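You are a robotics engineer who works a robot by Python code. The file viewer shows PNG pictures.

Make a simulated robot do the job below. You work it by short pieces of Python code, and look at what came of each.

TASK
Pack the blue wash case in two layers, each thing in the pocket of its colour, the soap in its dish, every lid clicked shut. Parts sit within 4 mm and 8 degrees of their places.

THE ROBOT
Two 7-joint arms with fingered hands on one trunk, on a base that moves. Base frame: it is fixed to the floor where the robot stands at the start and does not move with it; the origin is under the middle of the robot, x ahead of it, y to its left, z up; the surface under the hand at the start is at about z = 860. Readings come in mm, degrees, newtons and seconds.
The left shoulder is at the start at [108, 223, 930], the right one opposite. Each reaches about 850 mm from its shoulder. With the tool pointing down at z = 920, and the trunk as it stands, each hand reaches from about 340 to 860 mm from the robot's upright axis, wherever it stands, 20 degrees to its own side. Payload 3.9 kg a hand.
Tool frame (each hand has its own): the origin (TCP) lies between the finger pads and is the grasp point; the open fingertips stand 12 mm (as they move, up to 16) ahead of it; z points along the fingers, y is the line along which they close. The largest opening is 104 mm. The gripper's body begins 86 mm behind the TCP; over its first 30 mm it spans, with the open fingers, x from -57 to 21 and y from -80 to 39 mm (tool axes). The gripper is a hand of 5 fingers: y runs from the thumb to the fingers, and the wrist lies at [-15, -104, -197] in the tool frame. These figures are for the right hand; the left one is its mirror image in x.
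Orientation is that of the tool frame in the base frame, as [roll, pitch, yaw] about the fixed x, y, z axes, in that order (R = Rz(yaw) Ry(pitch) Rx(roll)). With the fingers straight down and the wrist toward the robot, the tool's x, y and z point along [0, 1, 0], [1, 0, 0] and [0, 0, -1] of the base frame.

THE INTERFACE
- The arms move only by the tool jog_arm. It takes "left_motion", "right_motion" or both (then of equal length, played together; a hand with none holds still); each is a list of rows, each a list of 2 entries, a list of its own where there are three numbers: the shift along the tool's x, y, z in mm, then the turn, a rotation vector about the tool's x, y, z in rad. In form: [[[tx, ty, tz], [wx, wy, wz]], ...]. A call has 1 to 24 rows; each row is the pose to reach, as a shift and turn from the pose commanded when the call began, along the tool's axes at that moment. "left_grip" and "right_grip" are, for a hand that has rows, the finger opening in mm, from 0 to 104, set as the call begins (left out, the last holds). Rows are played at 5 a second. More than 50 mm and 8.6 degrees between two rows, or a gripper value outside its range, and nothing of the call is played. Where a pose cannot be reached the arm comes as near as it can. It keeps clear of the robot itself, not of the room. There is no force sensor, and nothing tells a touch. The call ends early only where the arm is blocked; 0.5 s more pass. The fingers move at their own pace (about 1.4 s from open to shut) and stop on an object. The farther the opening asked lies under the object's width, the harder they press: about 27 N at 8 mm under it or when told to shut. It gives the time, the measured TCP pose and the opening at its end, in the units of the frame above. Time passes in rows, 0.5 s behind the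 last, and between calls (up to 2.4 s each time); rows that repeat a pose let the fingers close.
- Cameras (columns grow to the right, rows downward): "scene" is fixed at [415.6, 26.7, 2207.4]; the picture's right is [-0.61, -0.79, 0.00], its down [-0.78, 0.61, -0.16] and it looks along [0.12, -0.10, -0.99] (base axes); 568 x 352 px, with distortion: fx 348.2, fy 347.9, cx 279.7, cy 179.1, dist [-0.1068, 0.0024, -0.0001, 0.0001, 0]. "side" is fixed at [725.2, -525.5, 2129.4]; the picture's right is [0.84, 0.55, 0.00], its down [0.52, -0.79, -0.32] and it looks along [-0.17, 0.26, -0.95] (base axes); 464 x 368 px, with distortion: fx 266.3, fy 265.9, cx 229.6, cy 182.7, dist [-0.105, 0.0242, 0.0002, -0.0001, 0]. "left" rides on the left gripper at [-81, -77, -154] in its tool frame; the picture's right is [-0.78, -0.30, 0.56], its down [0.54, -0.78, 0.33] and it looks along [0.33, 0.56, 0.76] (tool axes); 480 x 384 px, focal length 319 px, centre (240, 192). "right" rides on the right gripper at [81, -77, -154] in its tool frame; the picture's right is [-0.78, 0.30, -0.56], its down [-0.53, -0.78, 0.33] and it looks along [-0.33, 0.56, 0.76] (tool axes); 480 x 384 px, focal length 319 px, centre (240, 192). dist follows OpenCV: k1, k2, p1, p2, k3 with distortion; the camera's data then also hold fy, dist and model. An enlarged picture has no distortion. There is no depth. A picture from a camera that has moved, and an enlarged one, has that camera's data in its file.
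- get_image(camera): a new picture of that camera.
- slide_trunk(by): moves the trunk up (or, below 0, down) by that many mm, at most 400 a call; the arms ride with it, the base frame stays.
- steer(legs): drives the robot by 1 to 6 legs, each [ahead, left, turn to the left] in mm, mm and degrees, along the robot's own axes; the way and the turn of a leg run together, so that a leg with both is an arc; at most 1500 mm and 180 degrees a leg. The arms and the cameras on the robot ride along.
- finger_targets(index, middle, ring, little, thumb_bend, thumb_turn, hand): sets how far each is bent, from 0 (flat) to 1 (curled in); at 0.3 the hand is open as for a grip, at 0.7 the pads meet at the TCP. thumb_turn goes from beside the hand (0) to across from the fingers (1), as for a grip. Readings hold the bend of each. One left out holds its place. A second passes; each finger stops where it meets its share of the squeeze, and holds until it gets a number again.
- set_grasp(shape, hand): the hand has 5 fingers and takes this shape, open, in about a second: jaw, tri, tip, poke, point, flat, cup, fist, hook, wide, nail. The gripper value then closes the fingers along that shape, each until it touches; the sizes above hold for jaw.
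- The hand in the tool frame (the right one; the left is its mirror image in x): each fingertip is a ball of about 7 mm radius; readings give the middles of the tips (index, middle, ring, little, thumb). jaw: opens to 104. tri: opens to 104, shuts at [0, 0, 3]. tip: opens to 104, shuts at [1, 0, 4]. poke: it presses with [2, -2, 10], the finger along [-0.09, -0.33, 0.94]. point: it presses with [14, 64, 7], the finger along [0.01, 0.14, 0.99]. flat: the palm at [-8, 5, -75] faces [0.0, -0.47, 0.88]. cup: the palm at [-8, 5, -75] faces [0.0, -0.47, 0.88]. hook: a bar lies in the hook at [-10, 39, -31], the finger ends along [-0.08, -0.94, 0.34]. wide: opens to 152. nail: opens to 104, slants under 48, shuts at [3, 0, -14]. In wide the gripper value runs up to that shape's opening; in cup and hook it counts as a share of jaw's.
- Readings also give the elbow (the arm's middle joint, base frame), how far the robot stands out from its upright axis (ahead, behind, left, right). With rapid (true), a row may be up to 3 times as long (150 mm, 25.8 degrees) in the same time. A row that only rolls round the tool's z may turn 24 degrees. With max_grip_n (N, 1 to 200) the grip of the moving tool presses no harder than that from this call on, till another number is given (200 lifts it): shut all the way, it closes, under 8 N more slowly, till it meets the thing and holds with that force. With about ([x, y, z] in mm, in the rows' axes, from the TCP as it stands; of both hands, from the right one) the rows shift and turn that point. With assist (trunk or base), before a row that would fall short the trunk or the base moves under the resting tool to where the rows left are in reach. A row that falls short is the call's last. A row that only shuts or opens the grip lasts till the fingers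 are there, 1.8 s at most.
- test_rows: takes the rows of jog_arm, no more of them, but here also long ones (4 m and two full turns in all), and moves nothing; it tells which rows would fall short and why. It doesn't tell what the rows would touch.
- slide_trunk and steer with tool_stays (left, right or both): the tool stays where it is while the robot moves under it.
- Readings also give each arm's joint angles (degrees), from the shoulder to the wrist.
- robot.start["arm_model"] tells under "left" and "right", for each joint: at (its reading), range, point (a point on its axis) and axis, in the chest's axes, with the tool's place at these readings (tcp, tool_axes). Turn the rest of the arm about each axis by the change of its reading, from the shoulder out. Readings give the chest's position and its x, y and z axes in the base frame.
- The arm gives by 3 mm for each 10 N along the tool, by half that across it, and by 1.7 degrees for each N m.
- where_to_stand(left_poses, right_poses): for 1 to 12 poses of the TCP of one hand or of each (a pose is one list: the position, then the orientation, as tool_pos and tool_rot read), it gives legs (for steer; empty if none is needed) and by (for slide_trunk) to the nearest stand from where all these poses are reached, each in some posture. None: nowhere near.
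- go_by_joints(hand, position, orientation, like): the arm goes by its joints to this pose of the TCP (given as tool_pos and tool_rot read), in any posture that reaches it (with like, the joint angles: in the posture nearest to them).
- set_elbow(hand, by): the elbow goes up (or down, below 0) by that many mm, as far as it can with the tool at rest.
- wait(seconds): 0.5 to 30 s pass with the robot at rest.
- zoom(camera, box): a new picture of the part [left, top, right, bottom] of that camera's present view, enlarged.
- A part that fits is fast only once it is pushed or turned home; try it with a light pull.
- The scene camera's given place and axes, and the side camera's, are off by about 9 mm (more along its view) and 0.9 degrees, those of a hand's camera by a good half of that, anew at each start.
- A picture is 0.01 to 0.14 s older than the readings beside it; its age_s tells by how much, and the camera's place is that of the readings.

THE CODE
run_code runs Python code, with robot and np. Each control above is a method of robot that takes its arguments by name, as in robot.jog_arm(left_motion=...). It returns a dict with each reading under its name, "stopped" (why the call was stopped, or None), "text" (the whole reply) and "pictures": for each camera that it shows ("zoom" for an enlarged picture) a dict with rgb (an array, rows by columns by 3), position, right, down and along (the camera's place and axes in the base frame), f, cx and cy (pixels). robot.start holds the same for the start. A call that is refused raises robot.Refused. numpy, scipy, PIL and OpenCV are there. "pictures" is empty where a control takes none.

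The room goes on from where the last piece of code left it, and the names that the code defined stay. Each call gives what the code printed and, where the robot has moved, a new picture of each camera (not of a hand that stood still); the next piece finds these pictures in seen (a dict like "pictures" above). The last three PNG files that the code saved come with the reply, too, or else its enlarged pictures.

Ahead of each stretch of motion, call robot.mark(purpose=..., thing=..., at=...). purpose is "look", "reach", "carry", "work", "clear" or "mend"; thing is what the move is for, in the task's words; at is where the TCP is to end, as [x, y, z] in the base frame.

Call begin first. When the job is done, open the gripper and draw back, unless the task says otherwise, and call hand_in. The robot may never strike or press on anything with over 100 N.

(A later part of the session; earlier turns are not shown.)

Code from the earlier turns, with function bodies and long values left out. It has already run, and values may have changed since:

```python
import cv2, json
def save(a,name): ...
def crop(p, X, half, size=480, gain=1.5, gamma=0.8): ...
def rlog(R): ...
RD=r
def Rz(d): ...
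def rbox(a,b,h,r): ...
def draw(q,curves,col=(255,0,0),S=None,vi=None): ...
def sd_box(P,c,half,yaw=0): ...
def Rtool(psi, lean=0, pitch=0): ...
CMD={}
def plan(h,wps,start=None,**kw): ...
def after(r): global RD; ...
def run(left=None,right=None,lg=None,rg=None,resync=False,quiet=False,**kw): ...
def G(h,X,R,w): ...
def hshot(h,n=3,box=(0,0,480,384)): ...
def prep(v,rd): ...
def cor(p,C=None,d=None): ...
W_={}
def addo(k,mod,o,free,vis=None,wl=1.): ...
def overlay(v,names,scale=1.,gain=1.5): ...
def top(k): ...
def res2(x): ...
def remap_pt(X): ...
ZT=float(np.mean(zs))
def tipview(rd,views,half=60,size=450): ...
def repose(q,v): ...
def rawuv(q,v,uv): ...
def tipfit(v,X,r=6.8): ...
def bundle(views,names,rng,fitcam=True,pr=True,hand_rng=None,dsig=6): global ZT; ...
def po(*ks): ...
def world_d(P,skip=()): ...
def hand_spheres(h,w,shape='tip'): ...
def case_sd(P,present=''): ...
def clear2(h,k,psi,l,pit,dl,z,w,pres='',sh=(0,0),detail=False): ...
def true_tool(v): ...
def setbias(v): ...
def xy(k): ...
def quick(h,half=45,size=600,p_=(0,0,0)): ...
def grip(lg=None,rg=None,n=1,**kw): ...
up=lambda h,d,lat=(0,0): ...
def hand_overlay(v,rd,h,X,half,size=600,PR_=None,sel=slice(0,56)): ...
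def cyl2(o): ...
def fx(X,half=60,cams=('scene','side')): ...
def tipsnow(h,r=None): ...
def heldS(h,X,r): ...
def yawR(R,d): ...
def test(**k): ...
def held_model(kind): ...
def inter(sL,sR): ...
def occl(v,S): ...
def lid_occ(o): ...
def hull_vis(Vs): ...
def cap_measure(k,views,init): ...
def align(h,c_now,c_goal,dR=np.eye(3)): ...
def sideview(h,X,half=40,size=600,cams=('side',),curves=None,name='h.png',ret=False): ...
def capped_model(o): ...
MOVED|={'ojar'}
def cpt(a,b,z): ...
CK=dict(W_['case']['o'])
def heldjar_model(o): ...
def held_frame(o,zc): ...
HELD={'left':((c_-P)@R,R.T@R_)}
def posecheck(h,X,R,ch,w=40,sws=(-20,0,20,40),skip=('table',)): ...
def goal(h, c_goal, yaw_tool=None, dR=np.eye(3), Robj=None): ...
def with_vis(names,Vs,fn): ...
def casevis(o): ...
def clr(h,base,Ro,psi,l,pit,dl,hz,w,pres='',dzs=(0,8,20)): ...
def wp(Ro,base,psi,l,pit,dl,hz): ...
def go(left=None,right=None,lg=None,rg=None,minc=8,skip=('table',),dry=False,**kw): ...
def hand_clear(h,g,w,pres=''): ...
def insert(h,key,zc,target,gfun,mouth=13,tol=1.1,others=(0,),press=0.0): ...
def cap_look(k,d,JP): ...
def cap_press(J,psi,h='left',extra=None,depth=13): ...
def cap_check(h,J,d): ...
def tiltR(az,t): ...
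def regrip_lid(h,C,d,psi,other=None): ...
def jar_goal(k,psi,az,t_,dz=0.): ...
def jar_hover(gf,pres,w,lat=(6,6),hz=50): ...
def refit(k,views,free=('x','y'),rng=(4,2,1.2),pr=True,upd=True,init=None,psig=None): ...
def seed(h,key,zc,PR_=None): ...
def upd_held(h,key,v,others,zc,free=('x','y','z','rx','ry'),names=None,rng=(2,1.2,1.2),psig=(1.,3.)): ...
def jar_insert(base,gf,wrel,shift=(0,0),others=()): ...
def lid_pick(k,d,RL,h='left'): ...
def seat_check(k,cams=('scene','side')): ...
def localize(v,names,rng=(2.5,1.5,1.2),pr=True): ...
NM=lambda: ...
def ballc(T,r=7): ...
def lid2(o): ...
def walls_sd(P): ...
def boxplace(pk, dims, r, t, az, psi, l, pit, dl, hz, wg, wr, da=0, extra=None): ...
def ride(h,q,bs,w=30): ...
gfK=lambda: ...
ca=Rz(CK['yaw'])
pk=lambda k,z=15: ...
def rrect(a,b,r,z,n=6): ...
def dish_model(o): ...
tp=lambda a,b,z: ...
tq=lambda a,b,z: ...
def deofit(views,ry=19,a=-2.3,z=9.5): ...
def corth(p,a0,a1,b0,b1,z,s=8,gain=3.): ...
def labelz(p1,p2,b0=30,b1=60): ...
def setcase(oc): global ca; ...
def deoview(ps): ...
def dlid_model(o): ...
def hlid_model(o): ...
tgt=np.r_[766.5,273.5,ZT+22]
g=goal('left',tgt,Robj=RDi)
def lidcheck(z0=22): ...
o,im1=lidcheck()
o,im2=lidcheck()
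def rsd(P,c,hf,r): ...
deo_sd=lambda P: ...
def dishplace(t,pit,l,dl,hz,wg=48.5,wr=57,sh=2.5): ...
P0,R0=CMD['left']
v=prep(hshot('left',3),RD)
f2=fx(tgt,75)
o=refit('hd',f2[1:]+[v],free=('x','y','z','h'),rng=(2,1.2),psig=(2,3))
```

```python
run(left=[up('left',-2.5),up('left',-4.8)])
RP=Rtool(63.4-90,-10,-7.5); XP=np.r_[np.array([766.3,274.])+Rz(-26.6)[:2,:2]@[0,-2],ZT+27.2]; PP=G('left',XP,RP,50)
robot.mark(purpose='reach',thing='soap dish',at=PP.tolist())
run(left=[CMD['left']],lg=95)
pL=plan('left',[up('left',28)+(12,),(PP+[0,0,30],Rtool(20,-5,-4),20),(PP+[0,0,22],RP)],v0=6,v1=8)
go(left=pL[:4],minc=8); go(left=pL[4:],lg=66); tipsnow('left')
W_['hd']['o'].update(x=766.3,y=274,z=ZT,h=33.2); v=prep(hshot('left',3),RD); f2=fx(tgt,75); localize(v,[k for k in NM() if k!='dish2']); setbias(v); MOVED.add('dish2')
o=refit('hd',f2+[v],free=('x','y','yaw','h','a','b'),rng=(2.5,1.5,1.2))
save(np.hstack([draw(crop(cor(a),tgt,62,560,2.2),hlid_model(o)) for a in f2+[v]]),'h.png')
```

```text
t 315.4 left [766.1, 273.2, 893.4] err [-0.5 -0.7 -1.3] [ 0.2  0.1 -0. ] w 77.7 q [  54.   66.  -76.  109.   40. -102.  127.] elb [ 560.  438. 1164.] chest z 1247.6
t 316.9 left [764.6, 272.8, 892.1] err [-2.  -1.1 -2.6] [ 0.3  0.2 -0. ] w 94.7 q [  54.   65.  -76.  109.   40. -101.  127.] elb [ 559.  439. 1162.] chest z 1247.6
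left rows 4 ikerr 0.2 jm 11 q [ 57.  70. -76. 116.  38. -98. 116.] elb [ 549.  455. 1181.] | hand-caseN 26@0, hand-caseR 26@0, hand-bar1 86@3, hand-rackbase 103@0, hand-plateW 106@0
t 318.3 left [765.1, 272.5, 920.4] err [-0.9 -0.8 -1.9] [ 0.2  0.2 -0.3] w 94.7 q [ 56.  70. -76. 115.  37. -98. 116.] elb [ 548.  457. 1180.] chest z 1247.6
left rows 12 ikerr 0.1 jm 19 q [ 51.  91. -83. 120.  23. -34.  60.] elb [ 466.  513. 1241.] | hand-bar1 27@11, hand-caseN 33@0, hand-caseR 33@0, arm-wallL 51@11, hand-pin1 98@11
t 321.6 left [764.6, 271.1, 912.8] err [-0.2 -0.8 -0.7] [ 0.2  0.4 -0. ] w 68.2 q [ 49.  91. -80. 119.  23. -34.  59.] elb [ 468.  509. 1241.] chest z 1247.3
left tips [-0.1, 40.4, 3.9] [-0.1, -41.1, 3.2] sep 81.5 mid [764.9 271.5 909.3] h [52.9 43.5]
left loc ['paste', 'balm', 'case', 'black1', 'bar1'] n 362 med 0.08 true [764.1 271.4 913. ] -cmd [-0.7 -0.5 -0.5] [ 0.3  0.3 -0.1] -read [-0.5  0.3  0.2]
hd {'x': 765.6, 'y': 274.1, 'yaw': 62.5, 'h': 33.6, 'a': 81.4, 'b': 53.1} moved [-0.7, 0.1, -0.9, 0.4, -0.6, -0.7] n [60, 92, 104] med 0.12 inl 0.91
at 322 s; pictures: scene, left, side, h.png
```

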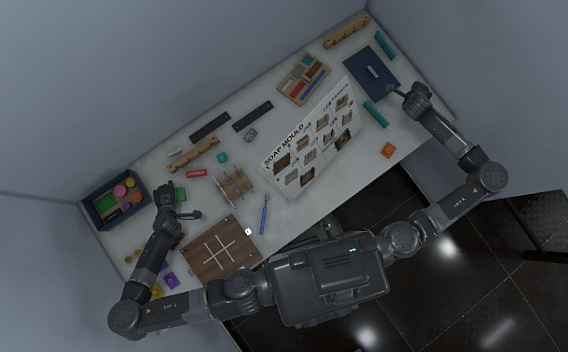

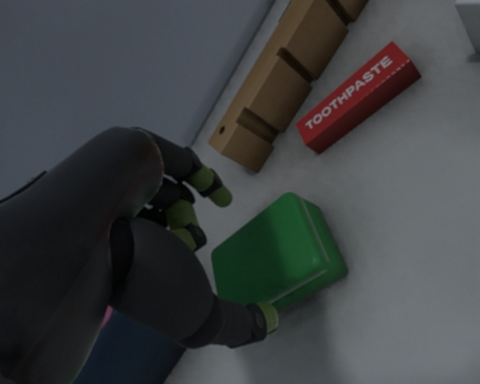

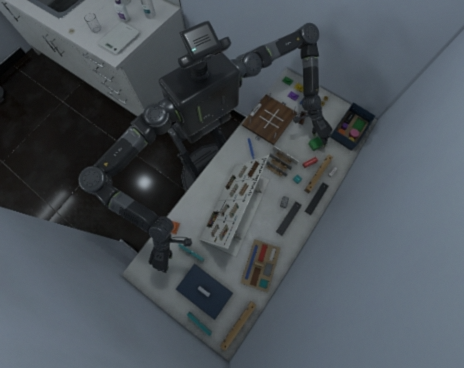

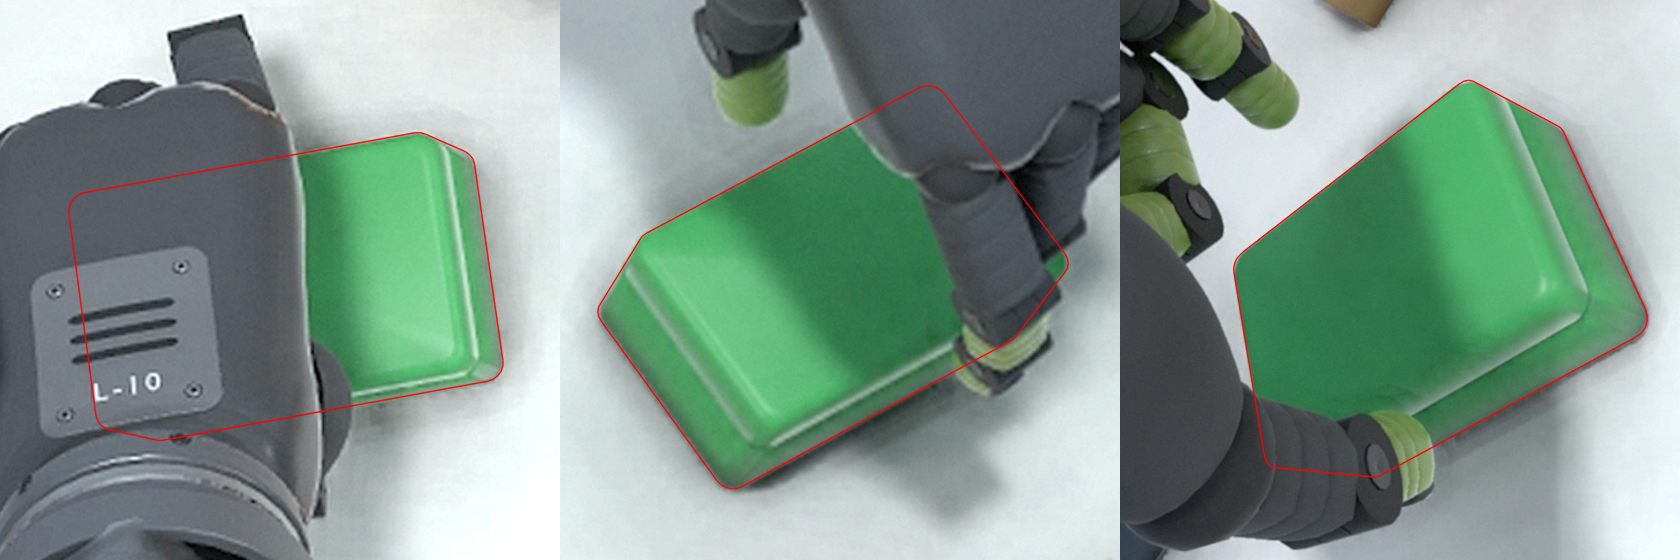

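```python
od=dict(o); RP=Rtool(od['yaw']-90,-10,-7.5); XP=np.r_[np.array([od['x'],od['y']])+Rz(od['yaw']-90)[:2,:2]@[0,-1],ZT+26.3]; PP=G('left',XP,RP,50)
run(left=plan('left',[(PP,RP)],v0=8,v1=4,acc=4))
v=prep(hshot('left',2),RD); P,R=localize(v,NM()); T=P+np.array(RD['left_fingertips'])[[0,4]]@R.T; print((T-[od['x'],od['y'],ZT])@Rz(od['yaw']-90))
grip(lg=35,max_grip_n=15); tipsnow('left')
HELD['left']=((np.array([od['x'],od['y'],ZT])-P)@R,R.T@Rz(od['yaw']))
if not 44<RD['left_gripper_width']<58: raise RuntimeError('width')
run(left=plan('left',[up('left',30)],v0=4,v1=12,acc=5,vmax=14)); tipsnow('left')
X=seed('left','hd',27); v=prep(hshot('left',3),RD); f2=fx(X+[0,0,15],75)
o=upd_held('left','hd',v,f2,27,free=('x','y','z','rx','ry','yaw'),rng=(2.5,1.5,1.2),psig=(1.5,3))
save(np.hstack([draw(crop(cor(a),X+[0,0,18],62,560,2.2),hlid_model(o)) for a in f2+[v]]),'h.png')
tG=11.; RoG=ca@tiltR(180,tG)@Rz(90); baseG=cpt(28.3,CK['gb'],5.2+27*np.sin(np.radians(tG))-.3); gfG=lambda:goal('left',baseG,Robj=RoG)
hand_clear('left',gfG(),48.5,'youp')
```

```text
t 322.7 left [764.6, 272.9, 890.1] err [ 0.1 -0.  -0.5] [-0.1 -0.2 -0.2] w 68.2 q [ 46.  89. -82. 117.  17. -32.  64.] elb [ 474.  508. 1231.] chest z 1247.3
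left loc ['paste', 'case', 'bar1'] n 289 med 0.05 true [763.7 272.4 890.5] -cmd [-0.8 -0.6 -0.1] [-0.2 -0.1 -0.1] -read [-0.9 -0.5  0.4]
[[ 39.7  -1.9  31. ]
 [-41.1  -1.9  20.8]]
t 324.0 left [764.4, 272.9, 889.8] err [-0.1 -0.  -0.8] [-0.1 -0.2 -0.1] w 46.7 q [ 46.  89. -82. 117.  17. -32.  64.] elb [ 474.  508. 1231.] chest z 1247.3
left tips [0.2, 28.2, 4.3] [0.4, -34.3, 3.6] sep 62.5 mid [762.6 274.9 885.6] h [28.3 20.7]
t 325.2 left [764.7, 272.7, 919.9] err [ 0.2 -0.2 -0.7] [-0.2 -0.1 -0.1] w 46.7 q [ 48.  92. -79. 120.  25. -33.  57.] elb [ 462.  515. 1247.] chest z 1247.3
left tips [0.9, 28.9, 4.1] [0.4, -34.3, 3.6] sep 63.2 mid [763.4 274.9 915.9] h [58.9 50.8]
left loc ['paste', 'balm', 'case', 'black1', 'bar1'] n 424 med 0.09 true [763.5 272.9 920.8] -cmd [-0.9  0.   0.2] [-0.1 -0.1 -0.2] -read [-1.2  0.2  0.9]
hd {'x': 762.7, 'y': 275.4, 'z': 890.8, 'rx': -3.1, 'ry': -3.8, 'yaw': 63.0} moved [-2.7, 0.7, -0.6, -3.2, -3.9, 0.6] n [54, 70, 65] med 0.24 inl 0.70
held in tool [-3.8 -3.6 29.4] was [-2.6 -3.1 29.2]
clear [ 2.3 -1.8  0.2  7.2 24.  26. ] 12.0
at 325 s; pictures: scene, left, side, h.png
```

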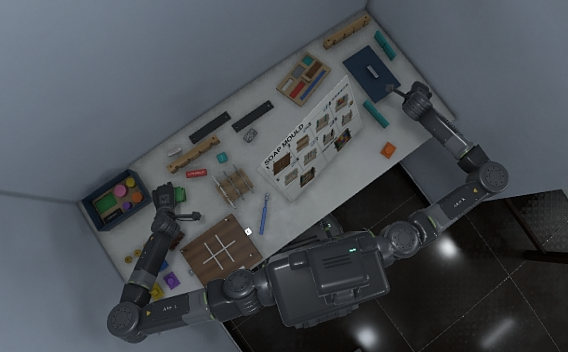

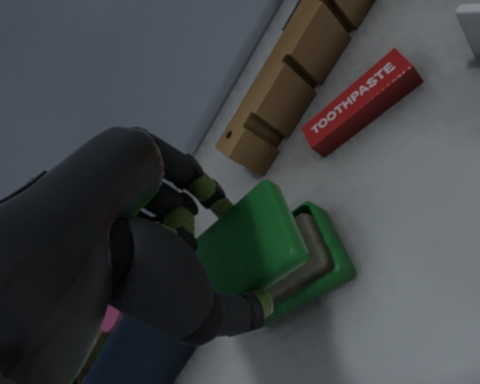

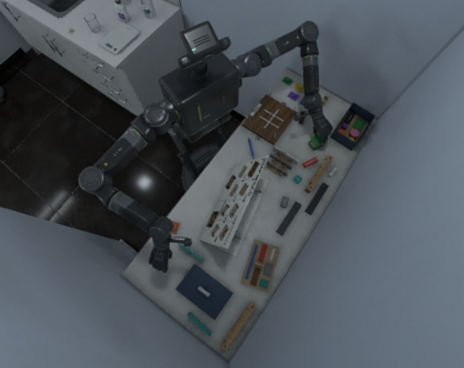

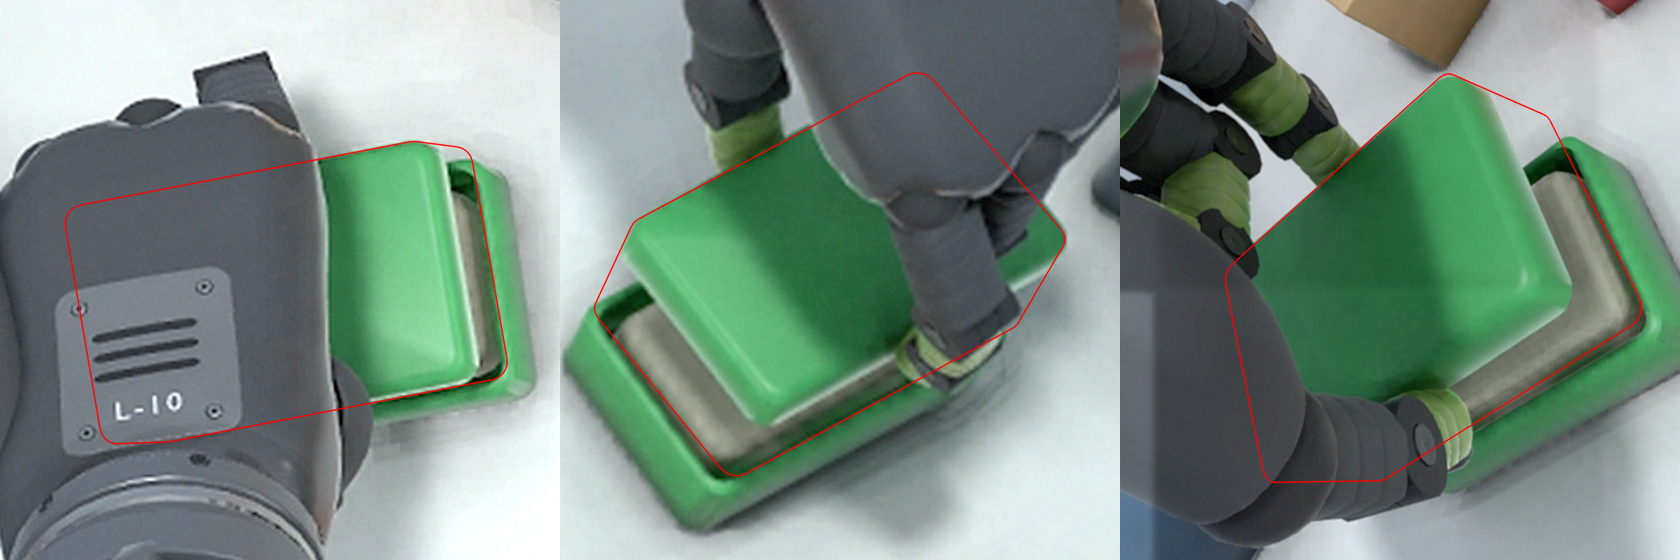

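```python
print(RD['left_bend'],RD['right_bend'],RD['right_gripper_width'],RD['right_fingertips'])
W_['hl']['o'].update(a=81.6,b=53.4,h=11.6)
L=refit('hl',f2+[v],free=('x','y','z','rx','ry','yaw'),init=dict(x=762.7,y=275.4,z=890.8+21.8,rx=-3,ry=-3.8,yaw=63),rng=(2,1.5,1.2),psig=(3,6))
W_['dish2']['vis']=lambda o_:hull_vis([hlid_model(L)[0][1]]); od=refit('dish2',f2+[v],free=('x','y','yaw'),init=dict(x=764,y=275,yaw=62.5),rng=(3,2,1.2)); W_['dish2']['vis']=None; od=dict(od)
c2,R_=held_frame(L,6); P,R=CMD['left']; HELD['left']=((c2-P)@R,R.T@R_); T=P+np.array(RD['left_fingertips'])[[0,4]]@R.T; print('tips in lid frame',((T-c2)@R_).round(1))
save(np.hstack([draw(crop(cor(a),X+[0,0,8],66,560,2.2),hlid_model(L)+dish_model(od)+ballc(T)) for a in f2+[v]]),'h.png')
```

```text
[0.53, 1.0, 1.0, 1.0, 0.51, 1.0] [0.59, 0.93, 0.95, 0.96, 0.59, 1.0] 28.6 [[0.6, 20.9, 4.0], [-7.9, -4.8, -47.9], [-25.7, -7.3, -55.0], [-36.5, -7.9, -62.4], [0.2, -22.1, 3.2]]
hl {'x': 762.7, 'y': 275.6, 'z': 913.4, 'rx': -1.5, 'ry': -2.0, 'yaw': 63.1} moved [-0.0, 0.2, 0.8, 1.5, 1.8, 0.1] n [51, 72, 66] med 0.17 inl 0.87
dish2 {'x': 764.2, 'y': 275.4, 'yaw': 62.3} moved [0.2, 0.4, -0.2] n [80, 118, 129] med 0.28 inl 0.78
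tips in lid frame [[ -0.8 -31.2   6. ]
 [ -0.4  31.8   0.7]]
at 325 s; pictures: h.png
```

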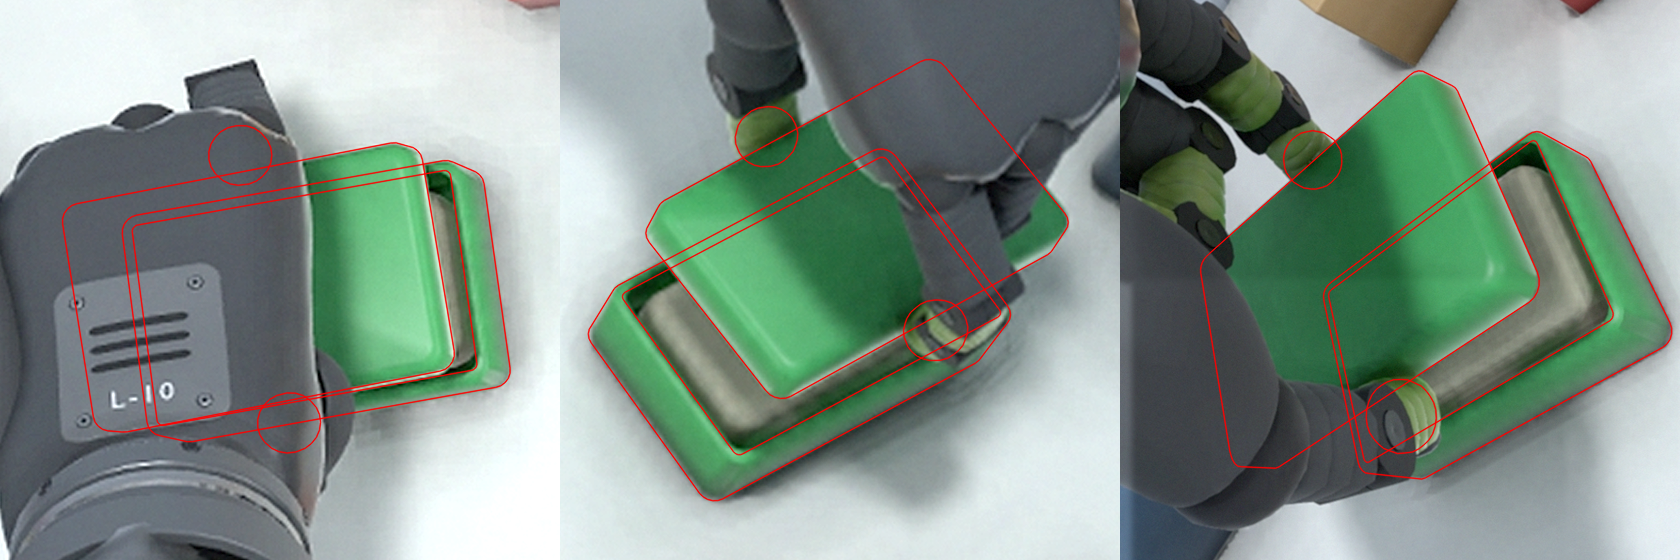

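```python
RDi=Rz(od['yaw']); tgt=np.r_[od['x'],od['y'],ZT+22]; g=goal('left',tgt,Robj=RDi)
robot.mark(purpose='mend',thing='soap dish lid',at=g[0].tolist())
run(left=plan('left',[(g[0]+[0,0,16],g[1],8),(g[0]+[0,0,6.5],g[1])],v0=8,v1=3,acc=4,vmax=10),lg=40,max_grip_n=8); tipsnow('left')
X=seed('left','hl',6); v=prep(hshot('left',3),RD); f2=fx(X,75)
o=upd_held('left','hl',v,f2,6,free=('x','y','z','rx','ry','yaw'),rng=(2,1.5,1.2),psig=(1.5,2)); c2,R_=held_frame(o,6)
W_['dish2']['vis']=lambda o_:hull_vis([hlid_model(o)[0][1]]); o2=refit('dish2',f2+[v],free=('x','y','yaw'),rng=(1.5,1.2),upd=False); W_['dish2']['vis']=None
print('off',(c2-tgt)@RDi,np.degrees(rlog(R_@RDi.T)))
save(np.hstack([draw(crop(cor(a),X+[0,0,-4],58,560,2.2),hlid_model(o)+dish_model(o2)[:1]) for a in f2+[v]]),'h.png')
```

```text
t 326.5 left [766.7, 272.3, 896.3] err [ 1.6 -0.4 -0.5] [-0.2  0.  -0. ] w 47.0 q [ 47.  89. -80. 117.  26. -33.  55.] elb [ 474.  508. 1233.] chest z 1247.3
left tips [-0.5, 28.0, 3.9] [1.1, -34.4, 3.2] sep 62.4 mid [764.6 274.5 892.6] h [33.9 29.2]
left loc ['paste', 'case', 'bar1'] n 297 med 0.06 true [765.6 272.5 896.5] -cmd [ 0.5 -0.2 -0.3] [-0.   0.1  0. ] -read [-1.1  0.2  0.2]
hl {'x': 764.8, 'y': 275.5, 'z': 889.0, 'rx': 0.9, 'ry': 0.1, 'yaw': 60.9} moved [0.1, 0.3, -0.3, 0.9, 0.0, -1.4] n [50, 70, 66] med 0.10 inl 0.94
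held in tool [ 1.  -2.8  7.6] was [ 0.6 -2.7  7.3]
dish2 {'x': 764.2, 'y': 275.7, 'yaw': 62.4} moved [-0.0, 0.3, 0.1] n [44, 65, 72] med 0.19 inl 0.72
off [ 0.4 -0.4  5.9] [ 0.9  0.1 -1.4]
at 326 s; pictures: scene, left, side, h.png
```

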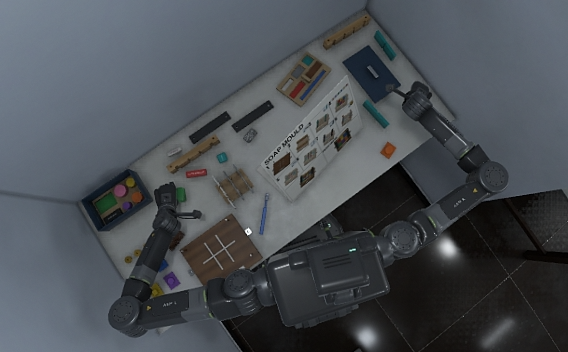

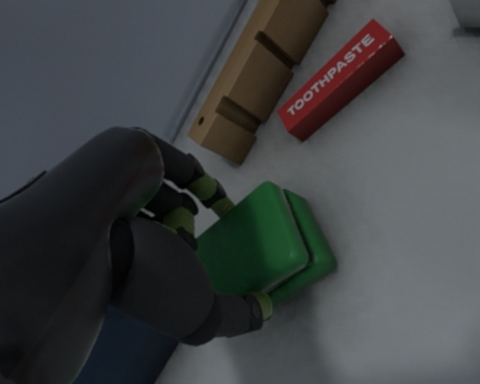

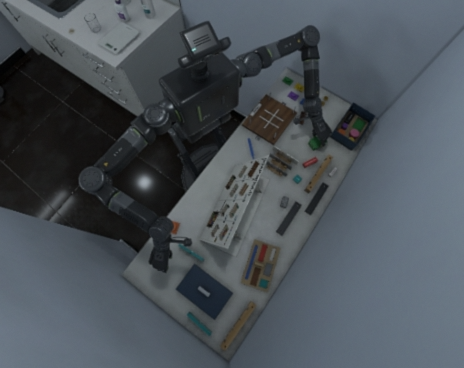

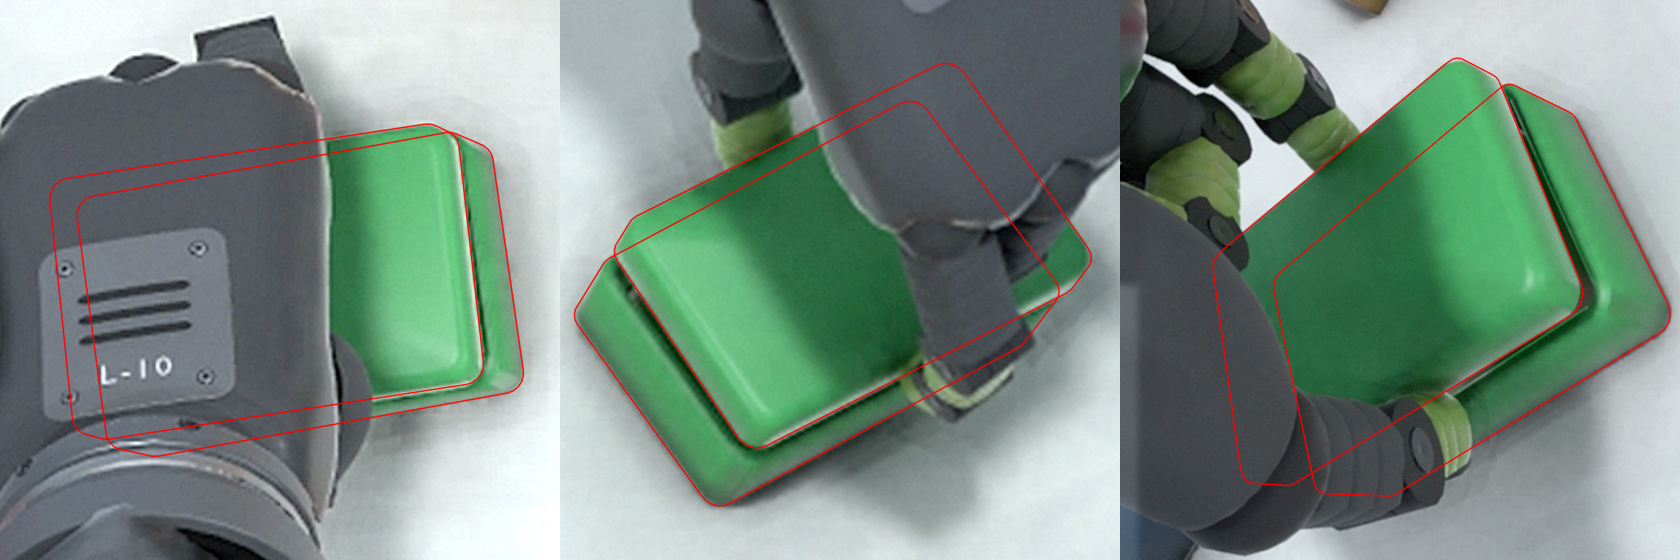

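```python
tgt=np.r_[764.2,275.6,ZT+22]; g=goal('left',tgt,Robj=Rz(62.4))
run(left=[(g[0]+[0,0,z_],g[1]) for z_ in(4.5,3,1.5,0,-1)]); tipsnow('left')
run(left=[CMD['left']]*3,lg=62); tipsnow('left')
v=prep(hshot('left',3),RD); f2=fx(tgt,75); localize(v,NM())
L=refit('hl',f2+[v],free=('x','y','z','rx','ry','yaw'),init=dict(x=tgt[0],y=tgt[1],z=ZT+22,rx=0,ry=0,yaw=62.4),rng=(2,1.2),psig=(2,3))
W_['dish2']['vis']=lambda o_:hull_vis([hlid_model(L)[0][1]]); o2=refit('dish2',f2+[v],free=('x','y','yaw'),rng=(2,1.5,1.2)); W_['dish2']['vis']=None
print('lid - dish',np.array([L['x']-o2['x'],L['y']-o2['y'],0])@RDi)
save(np.vstack([np.hstack([draw(crop(cor(a),tgt,56,560,2.2),cv) for a in f2+[v]]) for cv in([],hlid_model(L)+dish_model(o2)[:1])]),'h.png')
```

```text
t 327.7 left [765.9, 272.3, 889.6] err [ 0.8 -0.4 -0.1] [ 0.2 -0.2 -0. ] w 47.2 q [ 46.  88. -80. 116.  23. -33.  59.] elb [ 472.  506. 1229.] chest z 1247.3
left tips [0.7, 29.5, 4.7] [1.1, -34.4, 3.2] sep 63.9 mid [764.8 274.6 885.6] h [27.  22.2]
t 329.6 left [764.2, 272.5, 888.7] err [-0.9 -0.2 -1. ] [ 0.1 -0.  -0. ] w 62.5 q [ 46.  88. -80. 116.  23. -33.  59.] elb [ 474.  506. 1231.] chest z 1247.3
left tips [-0.3, 37.7, 4.2] [0.0, -39.7, 2.8] sep 77.4 mid [763.8 273.2 885.1] h [27.2 21. ]
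left loc ['paste', 'case', 'bar1'] n 292 med 0.05 true [764.8 272.9 889.8] -cmd [-0.2  0.2  0.1] [ 0.2 -0.  -0. ] -read [0.6 0.4 1.1]
hl {'x': 764.0, 'y': 275.8, 'z': 883.5, 'rx': -0.9, 'ry': -0.9, 'yaw': 63.0} moved [-0.2, 0.2, 0.5, -0.9, -0.9, 0.6] n [48, 74, 69] med 0.11 inl 0.89
dish2 {'x': 764.4, 'y': 276.2, 'yaw': 62.8} moved [0.2, 0.7, 0.5] n [40, 56, 50] med 0.20 inl 0.76
lid - dish [-0.5  0.3  0. ]
at 330 s; pictures: scene, left, side, h.png
```

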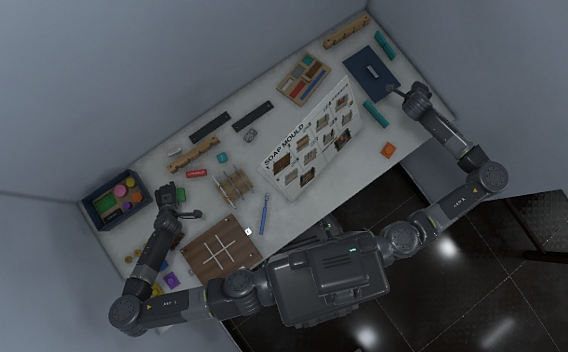

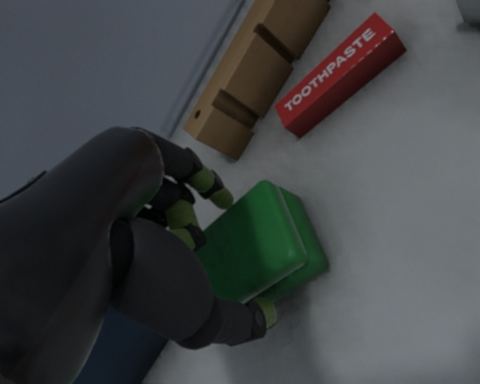

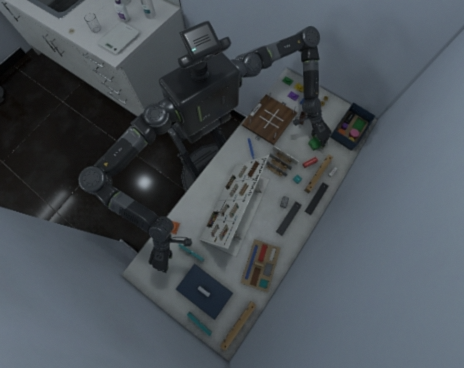

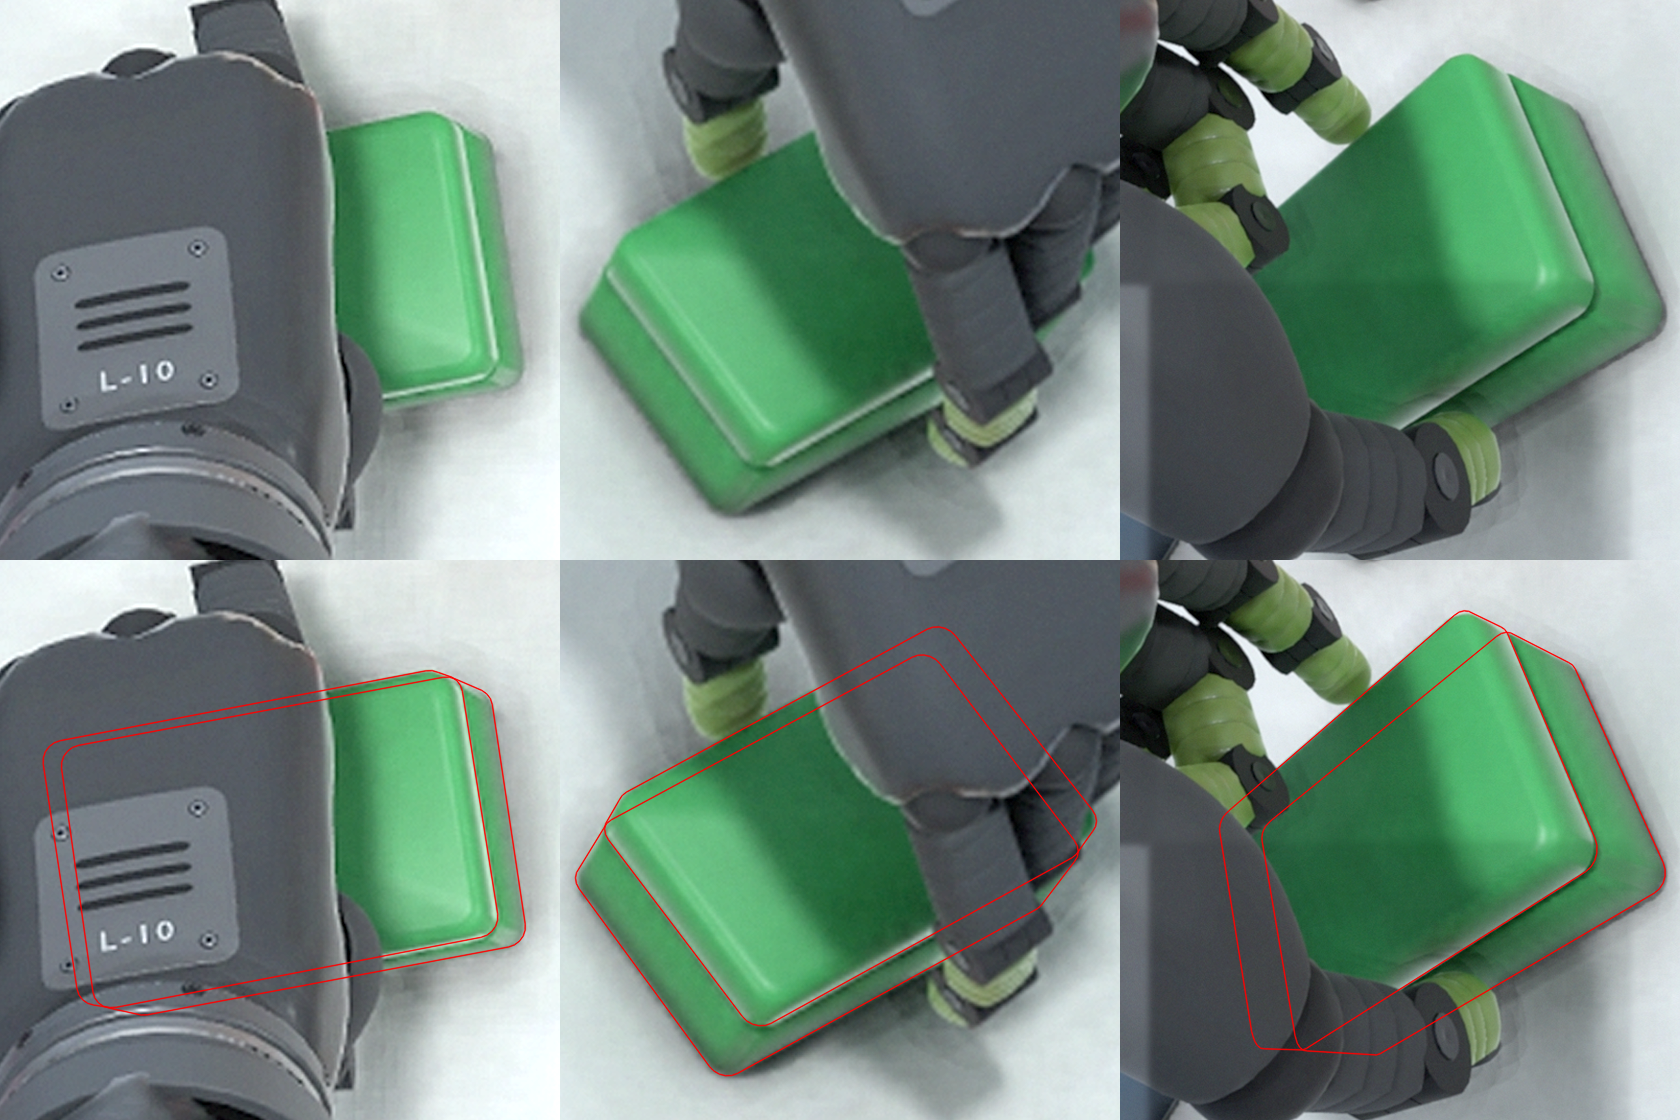

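```python
setbias(v); C=np.array([764.2,276.]); RT=Rtool(62.9-90,0,-1.6); PT=G('left',np.r_[C,ZT+45],RT,22)
robot.mark(purpose='work',thing='soap dish lid',at=(PT-[0,0,6]).tolist())
P,R=CMD['left']; Rm=R@cv2.Rodrigues(rlog(R.T@RT)*.5)[0]
run(left=[(P+[0,0,6],R),((P+PT)/2+[0,0,3],Rm),(PT,RT)])
run(left=[(PT,RT),(PT,RT),(PT-[0,0,2],RT)]+[(PT-[0,0,z_],RT) for z_ in(4,6.5,9,11.5,14,16)],lg=22,max_grip_n=40); tipsnow('left')
v=prep(hshot('left',3),RD); f2=fx(tgt,75); localize(v,NM())
L=refit('hl',f2+[v],free=('x','y','z','rx','ry','yaw'),rng=(2,1.2),psig=(2,3))
save(np.hstack([crop(cor(a),tgt,56,560,2.2)['rgb'] for a in f2+[v]]),'h.png')
```

```text
t 330.7 left [764.5, 275.1, 909.2] err [ 0.4 -0.9 -0.2] [-0.   0.1 -0. ] w 62.5 q [ 49.  91. -77. 112.  56. -28.  34.] elb [ 467.  512. 1242.] chest z 1247.3
t 333.6 left [764.2, 273.7, 906.6] err [ 0.1 -2.3 13.2] [-0.   0.1 -0. ] w 23.4 q [ 48.  90. -77. 111.  56. -28.  34.] elb [ 469.  510. 1239.] chest z 1248.2
left tips [-0.3, 17.6, 4.1] [1.4, -18.0, 2.1] sep 35.7 mid [764.3 274.2 903.5] h [41.9 43. ]
left loc ['paste', 'balm', 'case', 'black1', 'bar1'] n 390 med 0.10 true [764.4 274.5 907.7] -cmd [ 0.3 -1.5 14.3] [0. 0. 0.] -read [0.2 0.8 1.1]
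hl {'x': 764.1, 'y': 275.7, 'z': 883.4, 'rx': -0.1, 'ry': -1.3, 'yaw': 63.2} moved [0.1, -0.1, -0.1, 0.7, -0.4, 0.2] n [63, 74, 73] med 0.12 inl 0.93
at 334 s; pictures: scene, left, side, h.png
```

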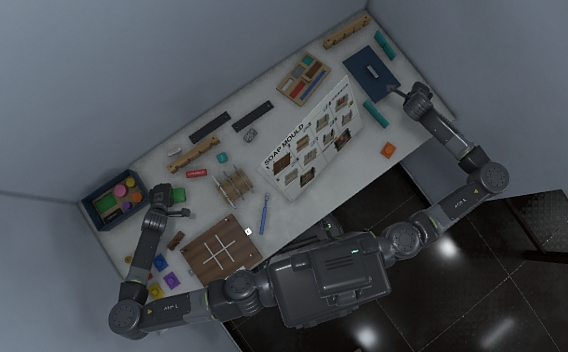

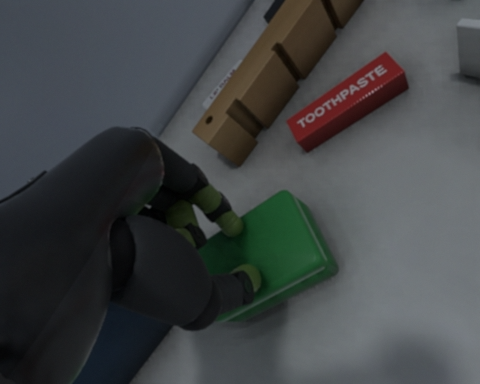

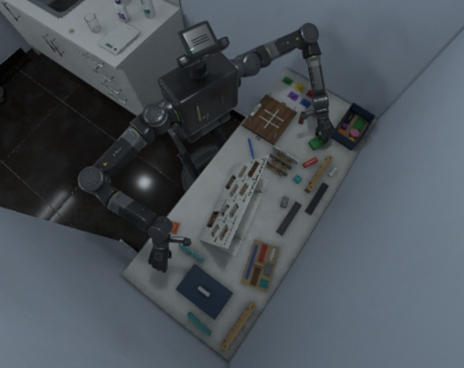

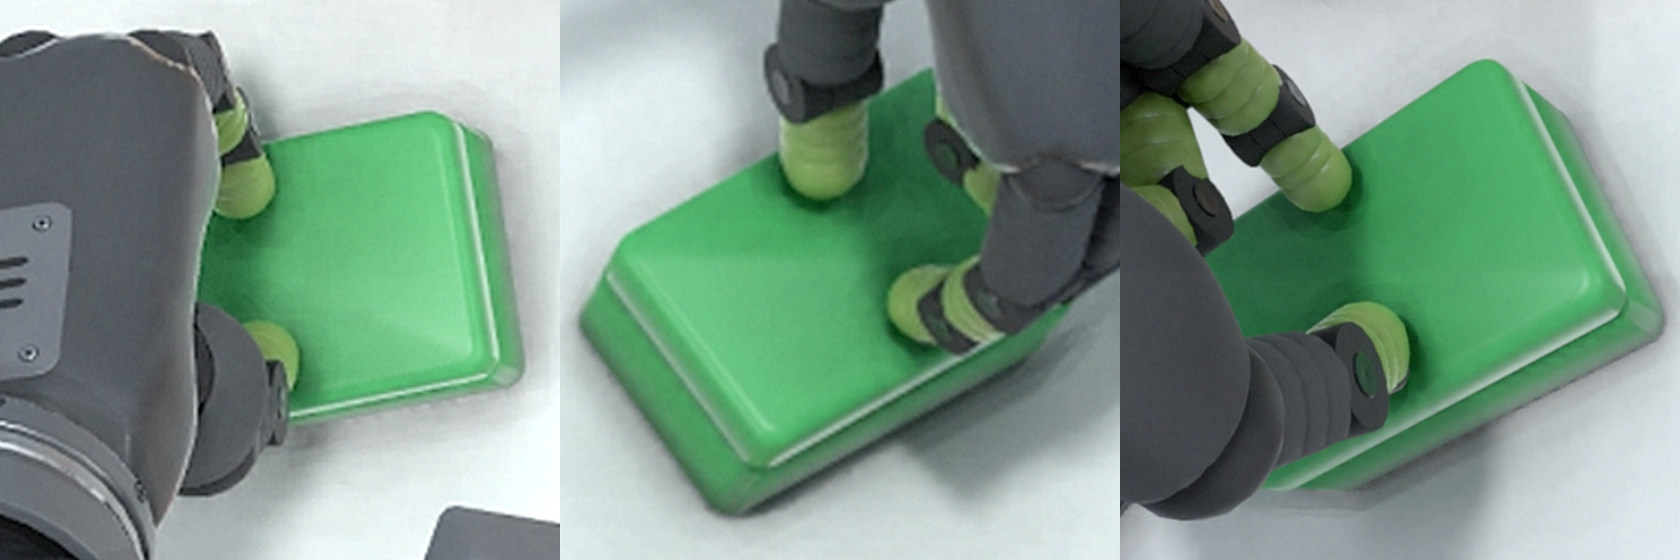

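```python
RP=Rtool(63-90,-10,-1.0); mA=np.array([0,18.5,3.5]); XP=np.r_[C+Rz(-27)[:2,:2]@[0,-1],ZT+27.8]; PP=XP-RP@mA
robot.mark(purpose='reach',thing='soap dish',at=PP.tolist())
P,R=CMD['left']
run(left=[(P+[0,0,7],R),(P+[0,0,15],R),(P+[0,0,22],R)]+plan('left',[(PP+[0,0,24],RP)],start=(P+[0,0,22],R),v0=8,v1=5),max_grip_n=14)
r=robot.finger_targets(hand='left',index=0.355,thumb_bend=0.61); after(r); print(r['left_bend'],r['left_fingertips'],r['left_gripper_width'],r['left_shape'])
v=prep(hshot('left',3),RD); f2=fx(tgt,75); P,R=localize(v,NM()); setbias(v)
o=refit('hd',f2+[v],free=('x','y','yaw','h'),init=dict(x=C[0],y=C[1],z=ZT,rx=0,ry=0,yaw=63),rng=(2,1.2)); od=dict(o)
T=P+np.array(RD['left_fingertips'])[[0,4]]@R.T; print((T-[od['x'],od['y'],ZT])@Rz(od['yaw']-90))
save(np.hstack([draw(crop(cor(a),tgt+[0,0,10],66,560,2.2),hlid_model(o)+ballc(T)) for a in f2+[v]]),'h.png')
```

```text
t 335.5 left [748.2, 283.2, 915.1] err [ 1.3  0.2 -0.9] [-0.2  0.2 -0.1] w 22.9 q [ 48.  92. -77. 120.  37. -38.  47.] elb [ 460.  518. 1251.] chest z 1248.6
[0.38, 0.93, 0.95, 0.96, 0.62, 1.0] [[-6.3, 47.1, 4.5], [8.9, -4.1, -46.4], [25.4, -7.0, -55.0], [35.2, -8.1, -61.4], [-0.1, -19.2, 3.4]] 52.1 fingers
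left loc ['paste', 'balm', 'case', 'bar1'] n 336 med 0.10 true [747.1 282.9 915.7] -cmd [ 0.2 -0.  -0.3] [-0.1  0.2 -0.2] -read [-0.8 -0.4  0.6]
hd {'x': 762.3, 'y': 275.9, 'yaw': 63.0, 'h': 34.9} moved [-1.9, -0.1, 0.0, 1.3] n [66, 112, 112] med 0.21 inl 0.85
[[ 30.4  -6.3  49.8]
 [-35.9  -0.1  51. ]]
at 337 s; pictures: scene, left, side, h.png
```

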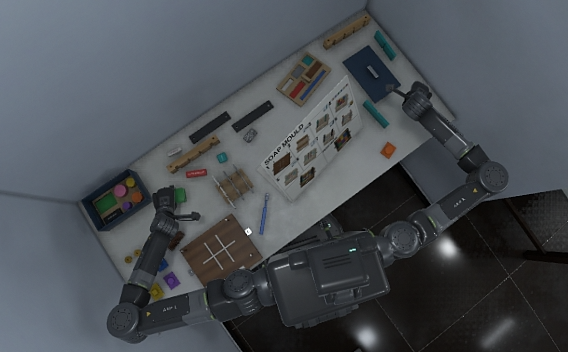

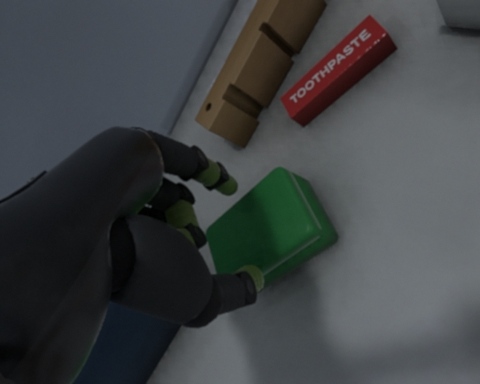

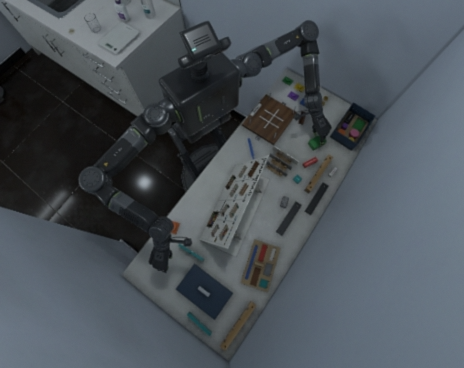

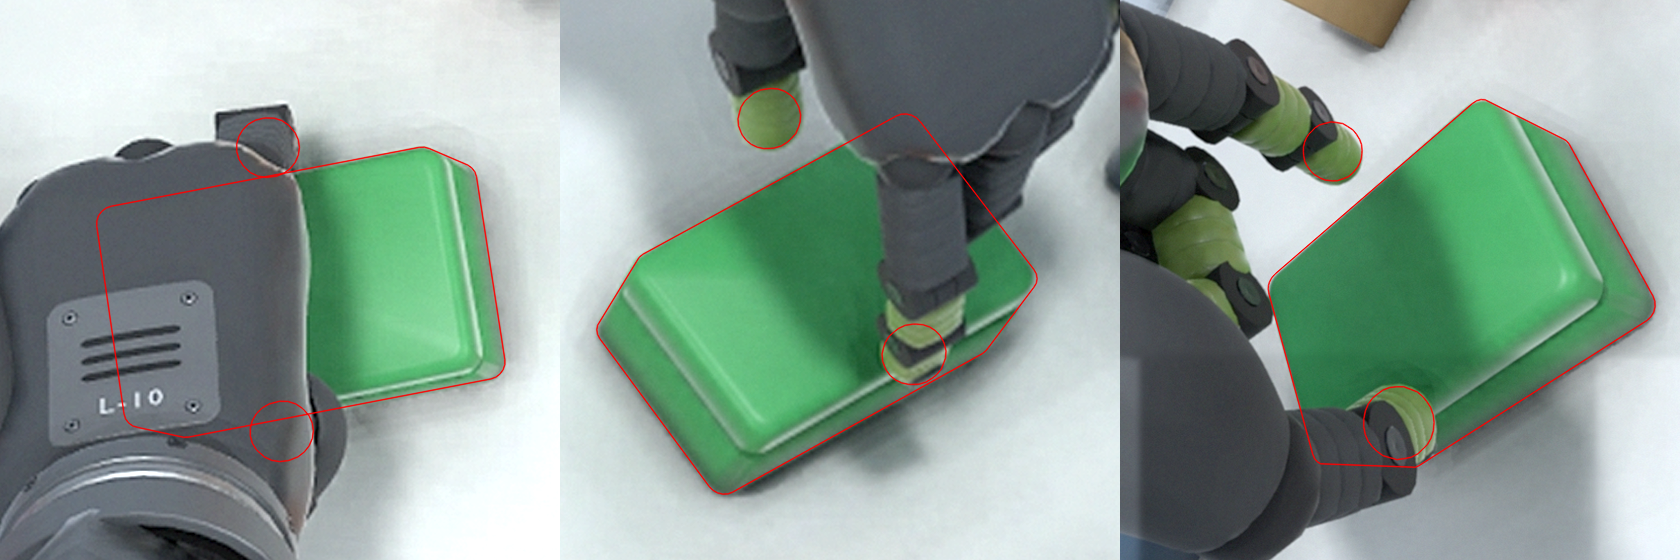

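```python
L=refit('hl',f2+[v],free=('x','y','z','yaw'),init=dict(x=od['x'],y=od['y'],z=ZT+22.3,rx=0,ry=0,yaw=63),rng=(1.5,1.2,1),psig=(2,3))
W_['dish2']['o'].update(a=81.6,b=53.4); W_['dish2']['vis']=lambda o_:hull_vis([hlid_model(L)[0][1]]); o2=refit('dish2',f2+[v],free=('x','y','yaw'),init=dict(x=od['x'],y=od['y']),rng=(1.5,1.2,1)); W_['dish2']['vis']=None
save(np.vstack([np.hstack([draw(crop(cor(a),np.r_[od['x'],od['y'],ZT+20],50,560,2.2),cv) for a in f2+[v]]) for cv in([],hlid_model(L)+dish_model(o2)[:1])]),'h.png')
```

```text
hl {'x': 762.0, 'y': 275.7, 'z': 883.9, 'yaw': 63.5} moved [-0.4, -0.2, 0.6, 0.5] n [60, 104, 102] med 0.20 inl 0.88
dish2 {'x': 762.4, 'y': 275.9, 'yaw': 63.1} moved [0.1, -0.0, 0.3] n [47, 72, 61] med 0.19 inl 0.83
at 337 s; pictures: h.png
```

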